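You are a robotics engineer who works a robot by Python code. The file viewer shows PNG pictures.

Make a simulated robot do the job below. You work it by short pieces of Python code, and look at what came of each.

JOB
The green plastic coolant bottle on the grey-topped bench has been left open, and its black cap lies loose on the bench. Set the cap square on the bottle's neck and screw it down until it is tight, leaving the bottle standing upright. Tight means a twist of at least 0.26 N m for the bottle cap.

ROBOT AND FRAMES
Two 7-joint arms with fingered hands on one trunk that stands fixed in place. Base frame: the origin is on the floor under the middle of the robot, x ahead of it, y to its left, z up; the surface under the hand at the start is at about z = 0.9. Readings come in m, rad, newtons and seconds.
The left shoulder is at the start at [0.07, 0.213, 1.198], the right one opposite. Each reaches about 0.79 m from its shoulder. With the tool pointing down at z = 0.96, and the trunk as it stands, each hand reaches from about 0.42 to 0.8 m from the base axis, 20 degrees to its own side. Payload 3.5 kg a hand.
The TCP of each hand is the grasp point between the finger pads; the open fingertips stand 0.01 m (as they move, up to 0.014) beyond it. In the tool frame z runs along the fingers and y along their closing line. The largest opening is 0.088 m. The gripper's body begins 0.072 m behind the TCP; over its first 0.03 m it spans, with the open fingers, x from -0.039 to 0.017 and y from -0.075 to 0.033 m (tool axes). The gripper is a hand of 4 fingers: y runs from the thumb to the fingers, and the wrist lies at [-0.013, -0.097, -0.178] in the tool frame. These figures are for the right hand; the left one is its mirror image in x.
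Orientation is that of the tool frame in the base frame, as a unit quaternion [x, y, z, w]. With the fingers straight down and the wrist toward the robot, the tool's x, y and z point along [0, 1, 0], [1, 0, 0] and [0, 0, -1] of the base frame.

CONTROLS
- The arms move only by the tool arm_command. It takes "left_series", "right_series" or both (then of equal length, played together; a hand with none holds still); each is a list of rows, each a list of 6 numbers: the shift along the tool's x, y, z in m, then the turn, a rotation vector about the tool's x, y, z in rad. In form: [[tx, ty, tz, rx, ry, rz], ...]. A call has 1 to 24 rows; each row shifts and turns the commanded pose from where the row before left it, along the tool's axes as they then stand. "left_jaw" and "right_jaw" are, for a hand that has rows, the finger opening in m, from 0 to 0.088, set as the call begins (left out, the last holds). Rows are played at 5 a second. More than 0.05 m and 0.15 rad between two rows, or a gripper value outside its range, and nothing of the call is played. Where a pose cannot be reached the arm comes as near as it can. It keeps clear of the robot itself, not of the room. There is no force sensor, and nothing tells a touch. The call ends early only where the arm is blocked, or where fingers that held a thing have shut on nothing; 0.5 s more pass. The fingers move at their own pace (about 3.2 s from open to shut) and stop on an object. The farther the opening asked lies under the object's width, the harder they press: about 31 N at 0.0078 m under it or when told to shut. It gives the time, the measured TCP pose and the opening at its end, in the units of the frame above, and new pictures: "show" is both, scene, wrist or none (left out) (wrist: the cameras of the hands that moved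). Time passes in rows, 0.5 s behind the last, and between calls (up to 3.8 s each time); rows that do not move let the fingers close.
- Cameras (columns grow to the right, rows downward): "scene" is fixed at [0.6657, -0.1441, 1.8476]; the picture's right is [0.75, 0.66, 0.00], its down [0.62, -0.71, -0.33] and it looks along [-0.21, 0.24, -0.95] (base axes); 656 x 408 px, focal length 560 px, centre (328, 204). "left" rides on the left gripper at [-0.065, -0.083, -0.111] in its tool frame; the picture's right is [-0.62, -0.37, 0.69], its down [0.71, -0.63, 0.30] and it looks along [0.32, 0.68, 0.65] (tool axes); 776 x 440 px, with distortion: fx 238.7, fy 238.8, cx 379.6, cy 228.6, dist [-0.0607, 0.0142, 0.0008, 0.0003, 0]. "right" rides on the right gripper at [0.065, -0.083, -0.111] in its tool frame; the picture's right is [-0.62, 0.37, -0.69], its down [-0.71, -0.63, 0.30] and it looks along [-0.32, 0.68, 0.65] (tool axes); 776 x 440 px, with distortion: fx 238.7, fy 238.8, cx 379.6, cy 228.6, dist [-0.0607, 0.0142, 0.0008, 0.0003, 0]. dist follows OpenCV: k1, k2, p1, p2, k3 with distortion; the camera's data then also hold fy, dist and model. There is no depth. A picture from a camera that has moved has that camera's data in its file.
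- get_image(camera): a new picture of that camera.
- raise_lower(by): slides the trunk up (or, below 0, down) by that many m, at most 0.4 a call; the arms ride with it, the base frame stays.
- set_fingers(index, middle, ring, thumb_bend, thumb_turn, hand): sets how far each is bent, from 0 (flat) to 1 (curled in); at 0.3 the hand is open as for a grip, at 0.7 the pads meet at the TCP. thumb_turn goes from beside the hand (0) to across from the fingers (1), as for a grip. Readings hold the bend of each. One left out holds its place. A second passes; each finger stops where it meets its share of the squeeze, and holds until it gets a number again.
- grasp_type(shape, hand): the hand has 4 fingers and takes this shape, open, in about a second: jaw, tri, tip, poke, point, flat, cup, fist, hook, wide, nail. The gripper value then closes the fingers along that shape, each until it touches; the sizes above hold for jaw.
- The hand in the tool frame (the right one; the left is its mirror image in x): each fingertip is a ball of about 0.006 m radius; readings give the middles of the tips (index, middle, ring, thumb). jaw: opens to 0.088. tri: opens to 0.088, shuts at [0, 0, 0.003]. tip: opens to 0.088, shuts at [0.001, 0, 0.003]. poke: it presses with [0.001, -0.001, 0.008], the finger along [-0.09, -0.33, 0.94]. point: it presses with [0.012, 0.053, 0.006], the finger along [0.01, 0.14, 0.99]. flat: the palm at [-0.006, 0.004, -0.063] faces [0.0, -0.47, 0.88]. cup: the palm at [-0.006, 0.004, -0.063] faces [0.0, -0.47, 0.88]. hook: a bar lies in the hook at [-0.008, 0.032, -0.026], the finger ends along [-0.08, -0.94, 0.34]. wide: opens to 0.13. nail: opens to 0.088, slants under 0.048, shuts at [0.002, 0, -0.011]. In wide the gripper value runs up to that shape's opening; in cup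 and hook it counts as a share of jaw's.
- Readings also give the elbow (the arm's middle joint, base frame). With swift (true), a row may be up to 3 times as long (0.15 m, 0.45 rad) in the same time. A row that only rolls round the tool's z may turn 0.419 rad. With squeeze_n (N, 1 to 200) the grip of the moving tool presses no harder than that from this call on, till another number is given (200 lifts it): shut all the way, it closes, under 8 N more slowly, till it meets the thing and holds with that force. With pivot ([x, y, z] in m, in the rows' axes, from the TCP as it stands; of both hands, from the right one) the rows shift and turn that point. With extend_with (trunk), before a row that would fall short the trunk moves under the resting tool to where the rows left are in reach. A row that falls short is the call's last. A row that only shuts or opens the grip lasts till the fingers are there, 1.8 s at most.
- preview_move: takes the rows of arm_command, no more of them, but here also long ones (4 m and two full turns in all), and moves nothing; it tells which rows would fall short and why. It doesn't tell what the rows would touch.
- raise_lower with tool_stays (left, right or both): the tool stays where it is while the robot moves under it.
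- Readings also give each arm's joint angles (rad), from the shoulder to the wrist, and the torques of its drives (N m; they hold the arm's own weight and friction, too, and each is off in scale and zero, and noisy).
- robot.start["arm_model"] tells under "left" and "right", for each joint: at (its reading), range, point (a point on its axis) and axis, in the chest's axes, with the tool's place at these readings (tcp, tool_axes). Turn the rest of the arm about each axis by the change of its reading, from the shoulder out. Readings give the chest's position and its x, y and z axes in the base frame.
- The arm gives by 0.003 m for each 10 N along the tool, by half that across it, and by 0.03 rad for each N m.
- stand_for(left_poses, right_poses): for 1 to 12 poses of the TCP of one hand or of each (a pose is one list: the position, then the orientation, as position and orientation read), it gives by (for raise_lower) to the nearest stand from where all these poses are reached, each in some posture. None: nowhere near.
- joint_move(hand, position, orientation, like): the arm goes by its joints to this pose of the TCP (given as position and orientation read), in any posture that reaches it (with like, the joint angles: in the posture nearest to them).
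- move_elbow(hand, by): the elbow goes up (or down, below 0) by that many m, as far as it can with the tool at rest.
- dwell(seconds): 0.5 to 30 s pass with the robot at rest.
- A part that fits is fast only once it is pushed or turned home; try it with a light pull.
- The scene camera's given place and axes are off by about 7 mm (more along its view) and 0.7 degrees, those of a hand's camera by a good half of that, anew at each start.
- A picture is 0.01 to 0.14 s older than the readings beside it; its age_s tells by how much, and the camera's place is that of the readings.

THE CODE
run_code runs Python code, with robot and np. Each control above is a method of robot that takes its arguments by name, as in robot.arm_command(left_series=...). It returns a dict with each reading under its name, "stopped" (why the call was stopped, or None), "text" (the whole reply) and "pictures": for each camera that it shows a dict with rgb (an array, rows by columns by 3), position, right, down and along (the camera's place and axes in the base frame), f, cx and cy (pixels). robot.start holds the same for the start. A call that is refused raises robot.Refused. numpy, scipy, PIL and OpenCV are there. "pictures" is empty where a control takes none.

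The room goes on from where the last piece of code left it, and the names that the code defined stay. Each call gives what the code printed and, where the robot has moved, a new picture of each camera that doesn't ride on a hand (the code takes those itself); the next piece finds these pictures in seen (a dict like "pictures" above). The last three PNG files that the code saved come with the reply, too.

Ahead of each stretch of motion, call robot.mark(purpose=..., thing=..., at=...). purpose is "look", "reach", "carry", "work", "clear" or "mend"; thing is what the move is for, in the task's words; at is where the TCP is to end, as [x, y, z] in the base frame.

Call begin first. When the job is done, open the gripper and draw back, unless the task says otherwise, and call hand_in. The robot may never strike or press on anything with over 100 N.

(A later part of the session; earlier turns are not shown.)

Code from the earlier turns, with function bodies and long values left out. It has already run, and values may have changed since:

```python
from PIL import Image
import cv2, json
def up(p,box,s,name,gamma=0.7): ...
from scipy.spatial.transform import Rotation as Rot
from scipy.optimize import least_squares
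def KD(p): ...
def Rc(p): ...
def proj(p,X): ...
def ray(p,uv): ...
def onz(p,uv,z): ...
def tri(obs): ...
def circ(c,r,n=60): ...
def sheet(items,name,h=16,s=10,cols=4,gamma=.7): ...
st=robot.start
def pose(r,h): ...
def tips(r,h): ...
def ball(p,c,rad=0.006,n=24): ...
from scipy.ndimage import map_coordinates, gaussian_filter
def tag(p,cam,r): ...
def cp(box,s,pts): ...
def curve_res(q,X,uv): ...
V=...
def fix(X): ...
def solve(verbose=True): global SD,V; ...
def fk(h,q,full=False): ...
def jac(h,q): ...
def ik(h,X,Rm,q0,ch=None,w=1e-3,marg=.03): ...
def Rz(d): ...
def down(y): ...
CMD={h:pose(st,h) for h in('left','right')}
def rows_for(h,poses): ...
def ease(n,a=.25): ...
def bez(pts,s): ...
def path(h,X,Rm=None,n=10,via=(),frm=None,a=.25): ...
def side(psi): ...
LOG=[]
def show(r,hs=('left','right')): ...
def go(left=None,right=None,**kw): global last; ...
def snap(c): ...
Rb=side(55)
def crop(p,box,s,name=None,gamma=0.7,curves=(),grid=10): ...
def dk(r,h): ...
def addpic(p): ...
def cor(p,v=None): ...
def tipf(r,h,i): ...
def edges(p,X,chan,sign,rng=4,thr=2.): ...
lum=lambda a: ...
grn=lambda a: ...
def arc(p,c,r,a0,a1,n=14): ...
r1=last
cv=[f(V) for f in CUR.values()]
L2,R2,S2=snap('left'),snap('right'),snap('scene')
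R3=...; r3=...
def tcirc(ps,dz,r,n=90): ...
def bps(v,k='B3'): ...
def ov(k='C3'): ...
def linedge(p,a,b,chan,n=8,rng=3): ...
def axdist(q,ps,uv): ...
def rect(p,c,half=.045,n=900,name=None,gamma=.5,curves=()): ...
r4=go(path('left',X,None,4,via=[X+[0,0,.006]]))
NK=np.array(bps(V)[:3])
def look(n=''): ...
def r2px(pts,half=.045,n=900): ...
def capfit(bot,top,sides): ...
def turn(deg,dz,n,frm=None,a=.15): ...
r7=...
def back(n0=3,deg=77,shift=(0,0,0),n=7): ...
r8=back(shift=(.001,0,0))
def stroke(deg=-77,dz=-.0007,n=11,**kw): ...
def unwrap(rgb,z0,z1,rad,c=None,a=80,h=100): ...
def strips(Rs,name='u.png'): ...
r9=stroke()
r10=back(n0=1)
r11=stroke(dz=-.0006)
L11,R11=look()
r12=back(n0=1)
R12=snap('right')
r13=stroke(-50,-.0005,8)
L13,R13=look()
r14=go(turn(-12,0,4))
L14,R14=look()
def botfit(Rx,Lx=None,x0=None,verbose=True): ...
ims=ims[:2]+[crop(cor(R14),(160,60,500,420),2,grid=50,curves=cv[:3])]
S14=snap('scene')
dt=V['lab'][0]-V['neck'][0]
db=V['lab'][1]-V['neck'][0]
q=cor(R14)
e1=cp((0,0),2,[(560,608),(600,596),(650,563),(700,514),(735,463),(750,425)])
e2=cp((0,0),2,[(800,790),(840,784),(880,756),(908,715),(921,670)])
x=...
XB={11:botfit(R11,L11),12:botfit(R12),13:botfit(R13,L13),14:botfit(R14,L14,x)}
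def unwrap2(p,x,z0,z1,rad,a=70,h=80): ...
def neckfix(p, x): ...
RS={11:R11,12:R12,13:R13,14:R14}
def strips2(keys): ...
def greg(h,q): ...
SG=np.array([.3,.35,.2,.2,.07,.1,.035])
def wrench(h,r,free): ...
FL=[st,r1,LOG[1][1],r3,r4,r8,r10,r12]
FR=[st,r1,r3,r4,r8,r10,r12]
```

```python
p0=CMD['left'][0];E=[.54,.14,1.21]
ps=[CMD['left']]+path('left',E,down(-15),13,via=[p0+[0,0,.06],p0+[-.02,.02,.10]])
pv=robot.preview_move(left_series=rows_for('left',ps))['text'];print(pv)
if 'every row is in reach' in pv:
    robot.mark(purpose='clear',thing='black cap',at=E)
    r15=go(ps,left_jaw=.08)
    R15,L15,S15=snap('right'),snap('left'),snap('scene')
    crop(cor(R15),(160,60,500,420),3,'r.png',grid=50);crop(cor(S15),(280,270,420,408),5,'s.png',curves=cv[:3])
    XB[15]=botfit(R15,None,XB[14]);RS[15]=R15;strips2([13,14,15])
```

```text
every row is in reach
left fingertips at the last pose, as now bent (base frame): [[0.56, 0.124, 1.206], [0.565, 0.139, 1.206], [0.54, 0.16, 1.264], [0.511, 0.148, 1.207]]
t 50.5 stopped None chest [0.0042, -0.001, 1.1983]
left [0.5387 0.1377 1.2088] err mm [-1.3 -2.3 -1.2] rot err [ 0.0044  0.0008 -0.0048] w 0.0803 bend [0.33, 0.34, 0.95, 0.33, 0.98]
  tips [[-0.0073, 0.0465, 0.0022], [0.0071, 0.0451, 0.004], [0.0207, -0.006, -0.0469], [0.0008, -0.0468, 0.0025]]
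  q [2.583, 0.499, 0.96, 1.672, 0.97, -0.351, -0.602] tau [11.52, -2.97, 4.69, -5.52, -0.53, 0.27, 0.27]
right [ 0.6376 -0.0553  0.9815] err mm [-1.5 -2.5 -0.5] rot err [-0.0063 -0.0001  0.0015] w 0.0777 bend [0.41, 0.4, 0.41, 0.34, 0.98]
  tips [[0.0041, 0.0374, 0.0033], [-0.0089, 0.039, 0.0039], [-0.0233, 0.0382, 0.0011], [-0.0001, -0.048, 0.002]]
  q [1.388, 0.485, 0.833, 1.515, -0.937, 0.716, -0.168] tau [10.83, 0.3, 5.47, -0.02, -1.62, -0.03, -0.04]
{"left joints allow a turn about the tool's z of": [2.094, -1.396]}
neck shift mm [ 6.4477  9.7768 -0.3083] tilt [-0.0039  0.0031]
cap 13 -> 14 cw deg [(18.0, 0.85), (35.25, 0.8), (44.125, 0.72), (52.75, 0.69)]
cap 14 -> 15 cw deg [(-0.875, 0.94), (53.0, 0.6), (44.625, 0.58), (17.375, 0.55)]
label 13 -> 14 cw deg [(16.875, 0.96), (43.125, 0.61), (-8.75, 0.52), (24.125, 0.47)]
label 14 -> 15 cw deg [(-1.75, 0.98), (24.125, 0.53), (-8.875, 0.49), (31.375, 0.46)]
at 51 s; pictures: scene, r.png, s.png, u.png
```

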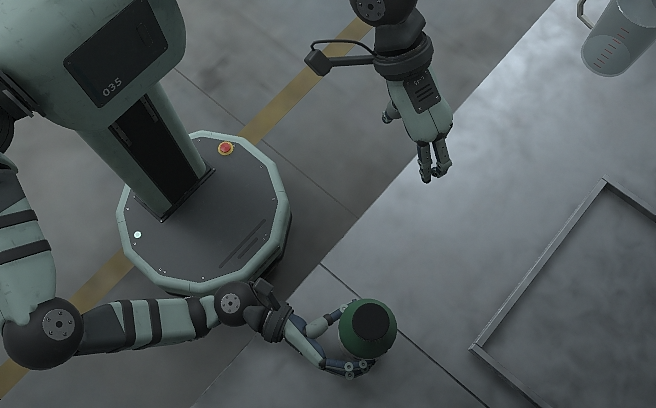

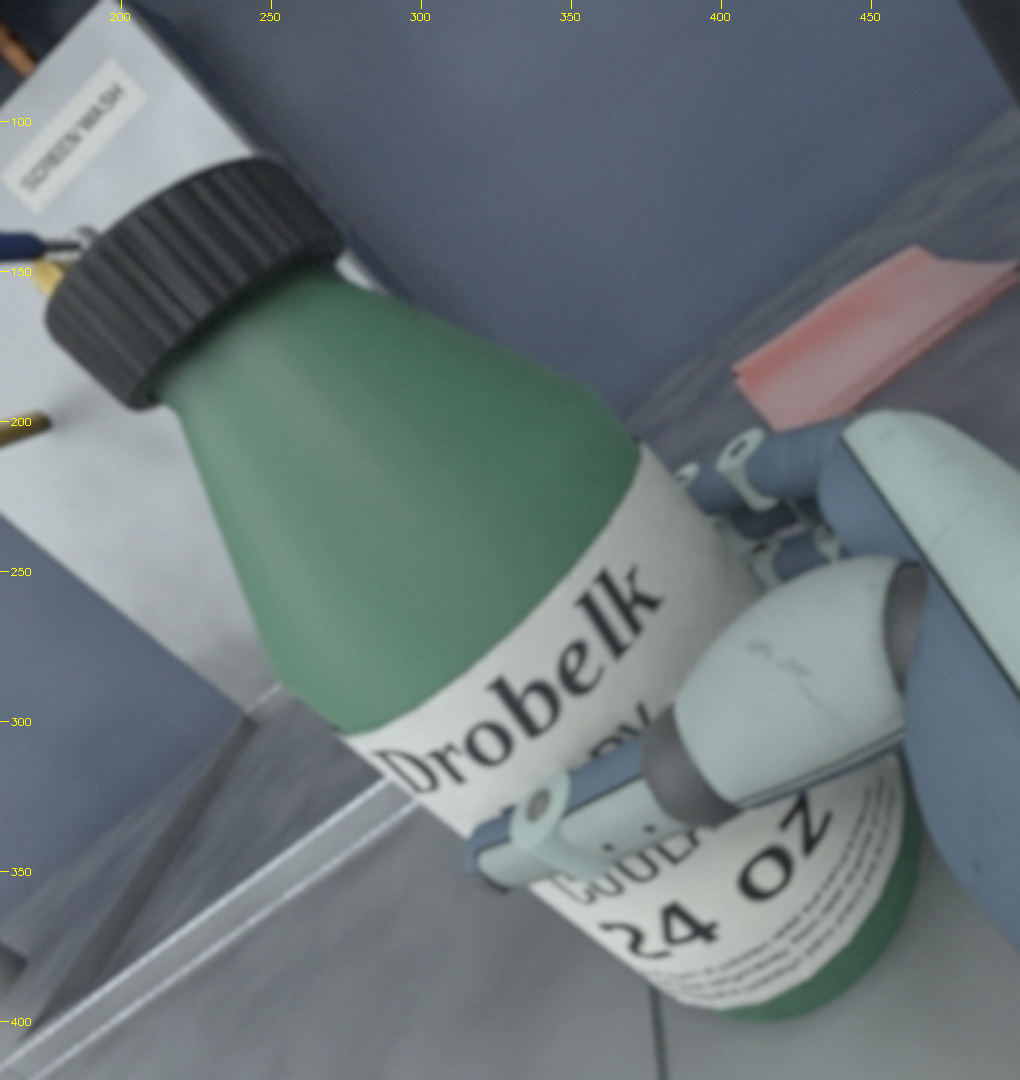

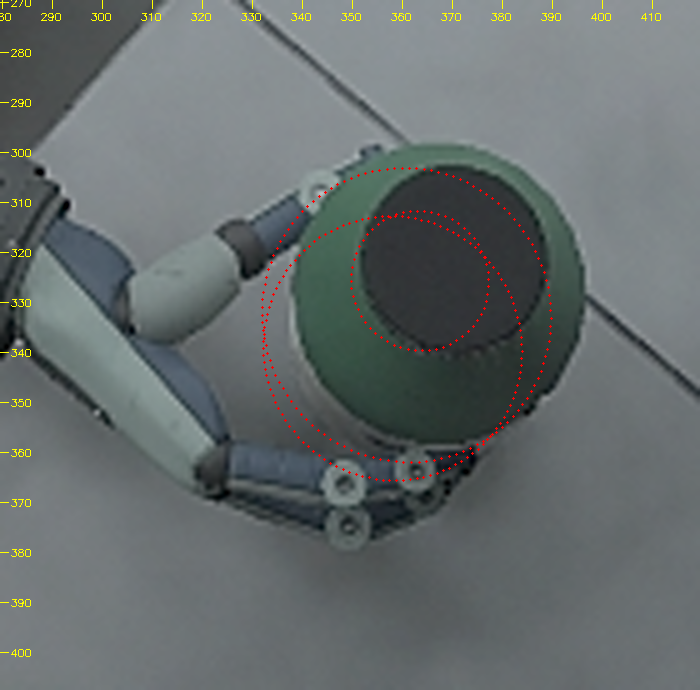

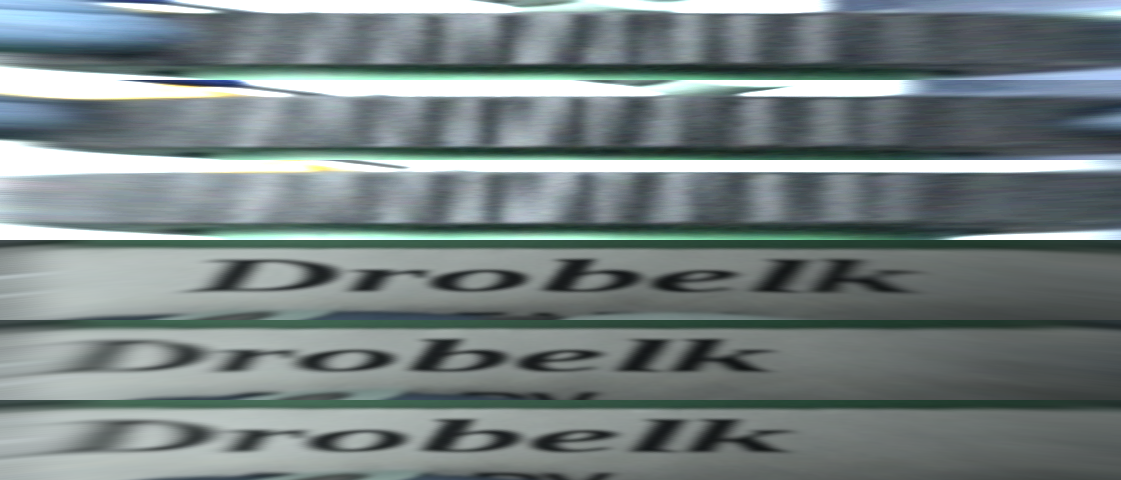

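```python
p0=CMD['right'][0];E=p0-Rb[:,2]*.14+[0,0,.06]
ps=[CMD['right']]+path('right',E,None,9,via=[p0-Rb[:,2]*.09])
pv=robot.preview_move(right_series=rows_for('right',ps))['text'];print(pv)
if 'every row is in reach' in pv:
    robot.mark(purpose='clear',thing='green coolant bottle',at=[float(x) for x in E])
    r16=go(None,ps,right_jaw=.115)
    R16,L16,S16=snap('right'),snap('left'),snap('scene')
    crop(cor(R16),(0,0,776,440),2,'r.png',grid=0);crop(cor(L16),(0,0,776,440),2,'l.png',grid=0)
    botfit(R16,None,XB[15])
```

```text
every row is in reach
right fingertips at the last pose, as now bent (base frame): [[0.591, -0.188, 1.047], [0.592, -0.188, 1.034], [0.59, -0.19, 1.02], [0.519, -0.139, 1.043]]
t 54.2 stopped None chest [0.0038, -0.0014, 1.1983]
left [0.5401 0.1368 1.2089] err mm [ 0.1 -3.2 -1.1] rot err [ 0.0044  0.0008 -0.0048] w 0.0803 bend [0.33, 0.34, 0.95, 0.33, 0.98]
  tips [[-0.0073, 0.0465, 0.0022], [0.0071, 0.0451, 0.004], [0.0207, -0.006, -0.0469], [0.0008, -0.0468, 0.0025]]
  q [2.581, 0.499, 0.96, 1.672, 0.969, -0.349, -0.602] tau [11.82, -2.89, 4.85, -5.32, -0.51, 0.31, 0.27]
right [ 0.5582 -0.1705  1.0418] err mm [-0.6 -3.  -0.2] rot err [-0.0013 -0.0007  0.0028] w 0.1152 bend [0.21, 0.21, 0.19, 0.0, 1.0]
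  tips [[0.0047, 0.0625, -0.0058], [-0.009, 0.0627, -0.005], [-0.0222, 0.0642, -0.0076], [-0.0004, -0.0642, -0.0066]]
  q [1.606, 0.956, 0.653, 2.018, -1.059, 0.553, -0.389] tau [8.18, 0.48, 4.96, 0.95, -1.34, -0.28, 0.02]
{"right joints allow a turn about the tool's z of": [4.014, -3.665]}
neck shift mm [ 5.3479 10.3327  0.0504] tilt [-0.0143  0.0045]
at 54 s; pictures: scene, r.png, l.png
```

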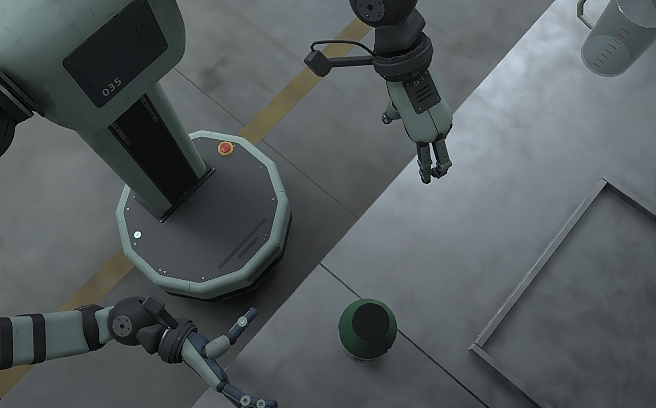

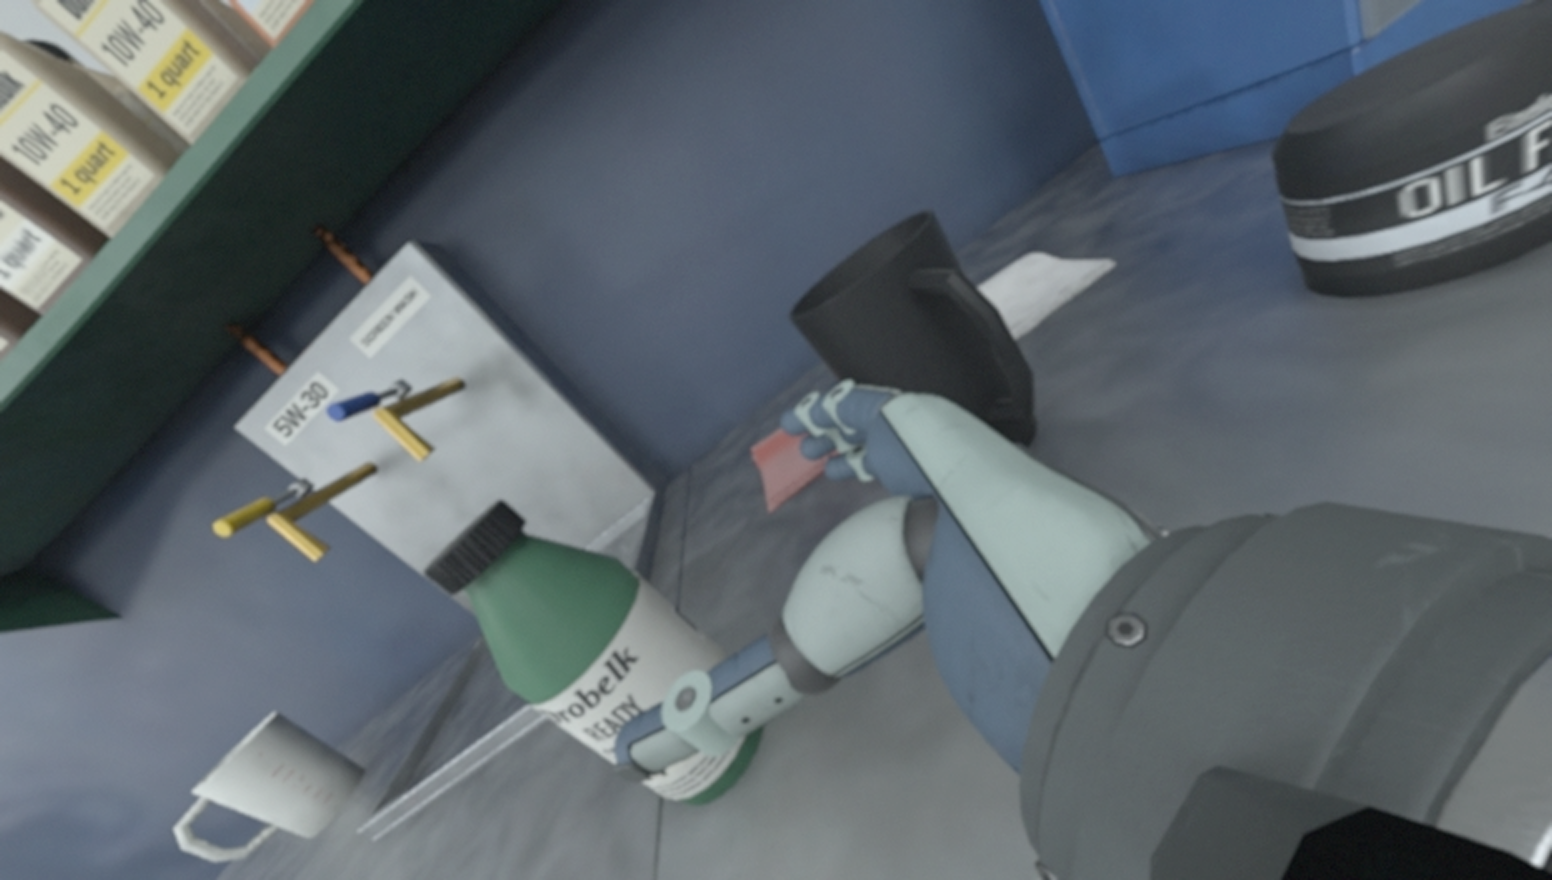

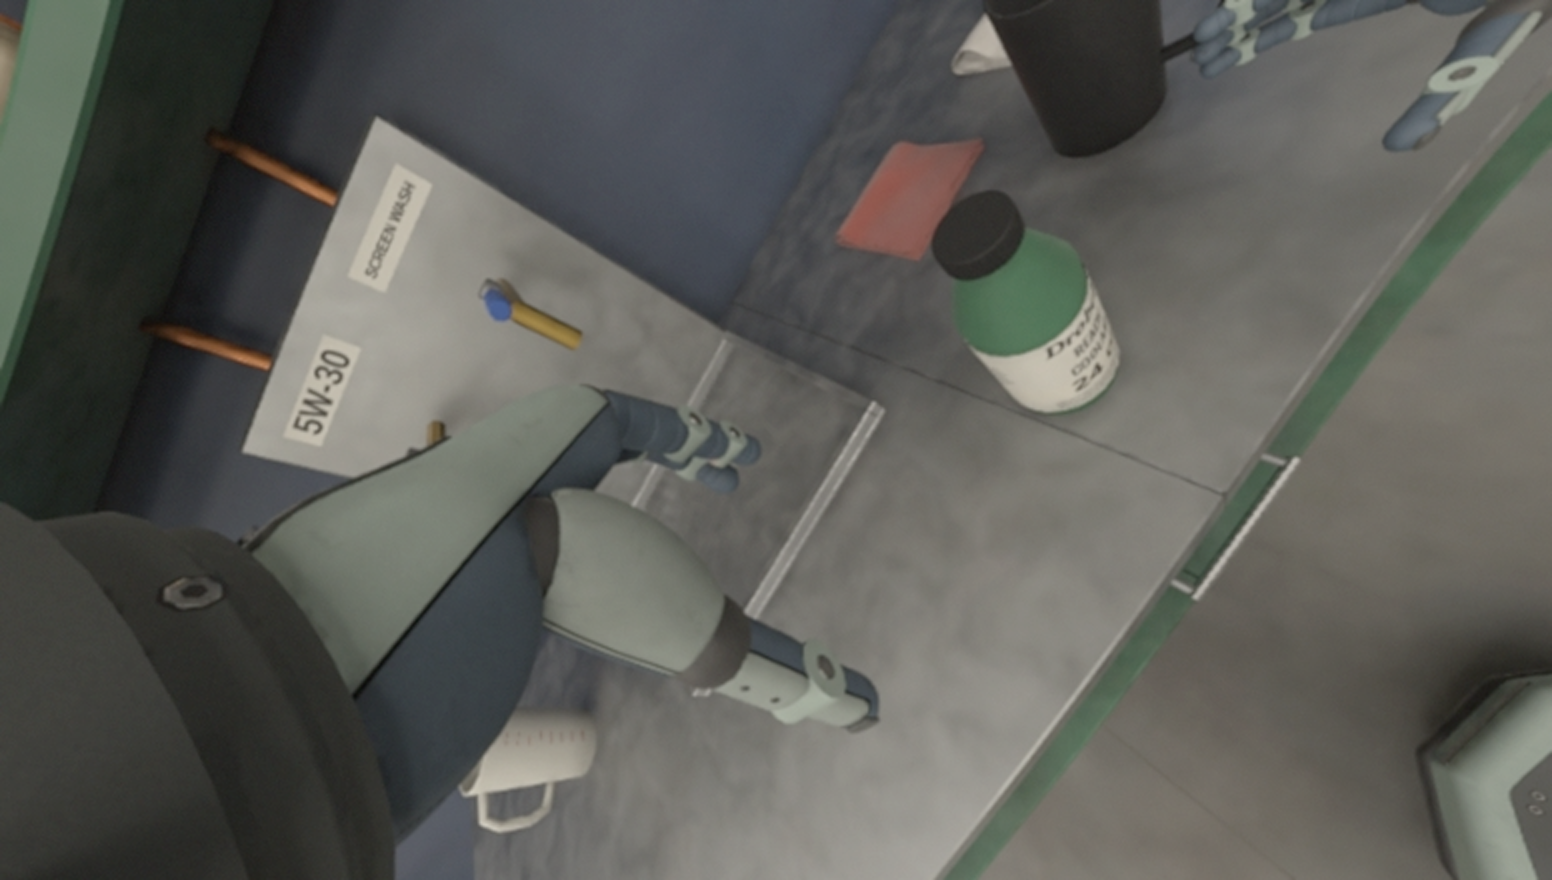

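Request:
hand_in()

```text
Handed in.
```

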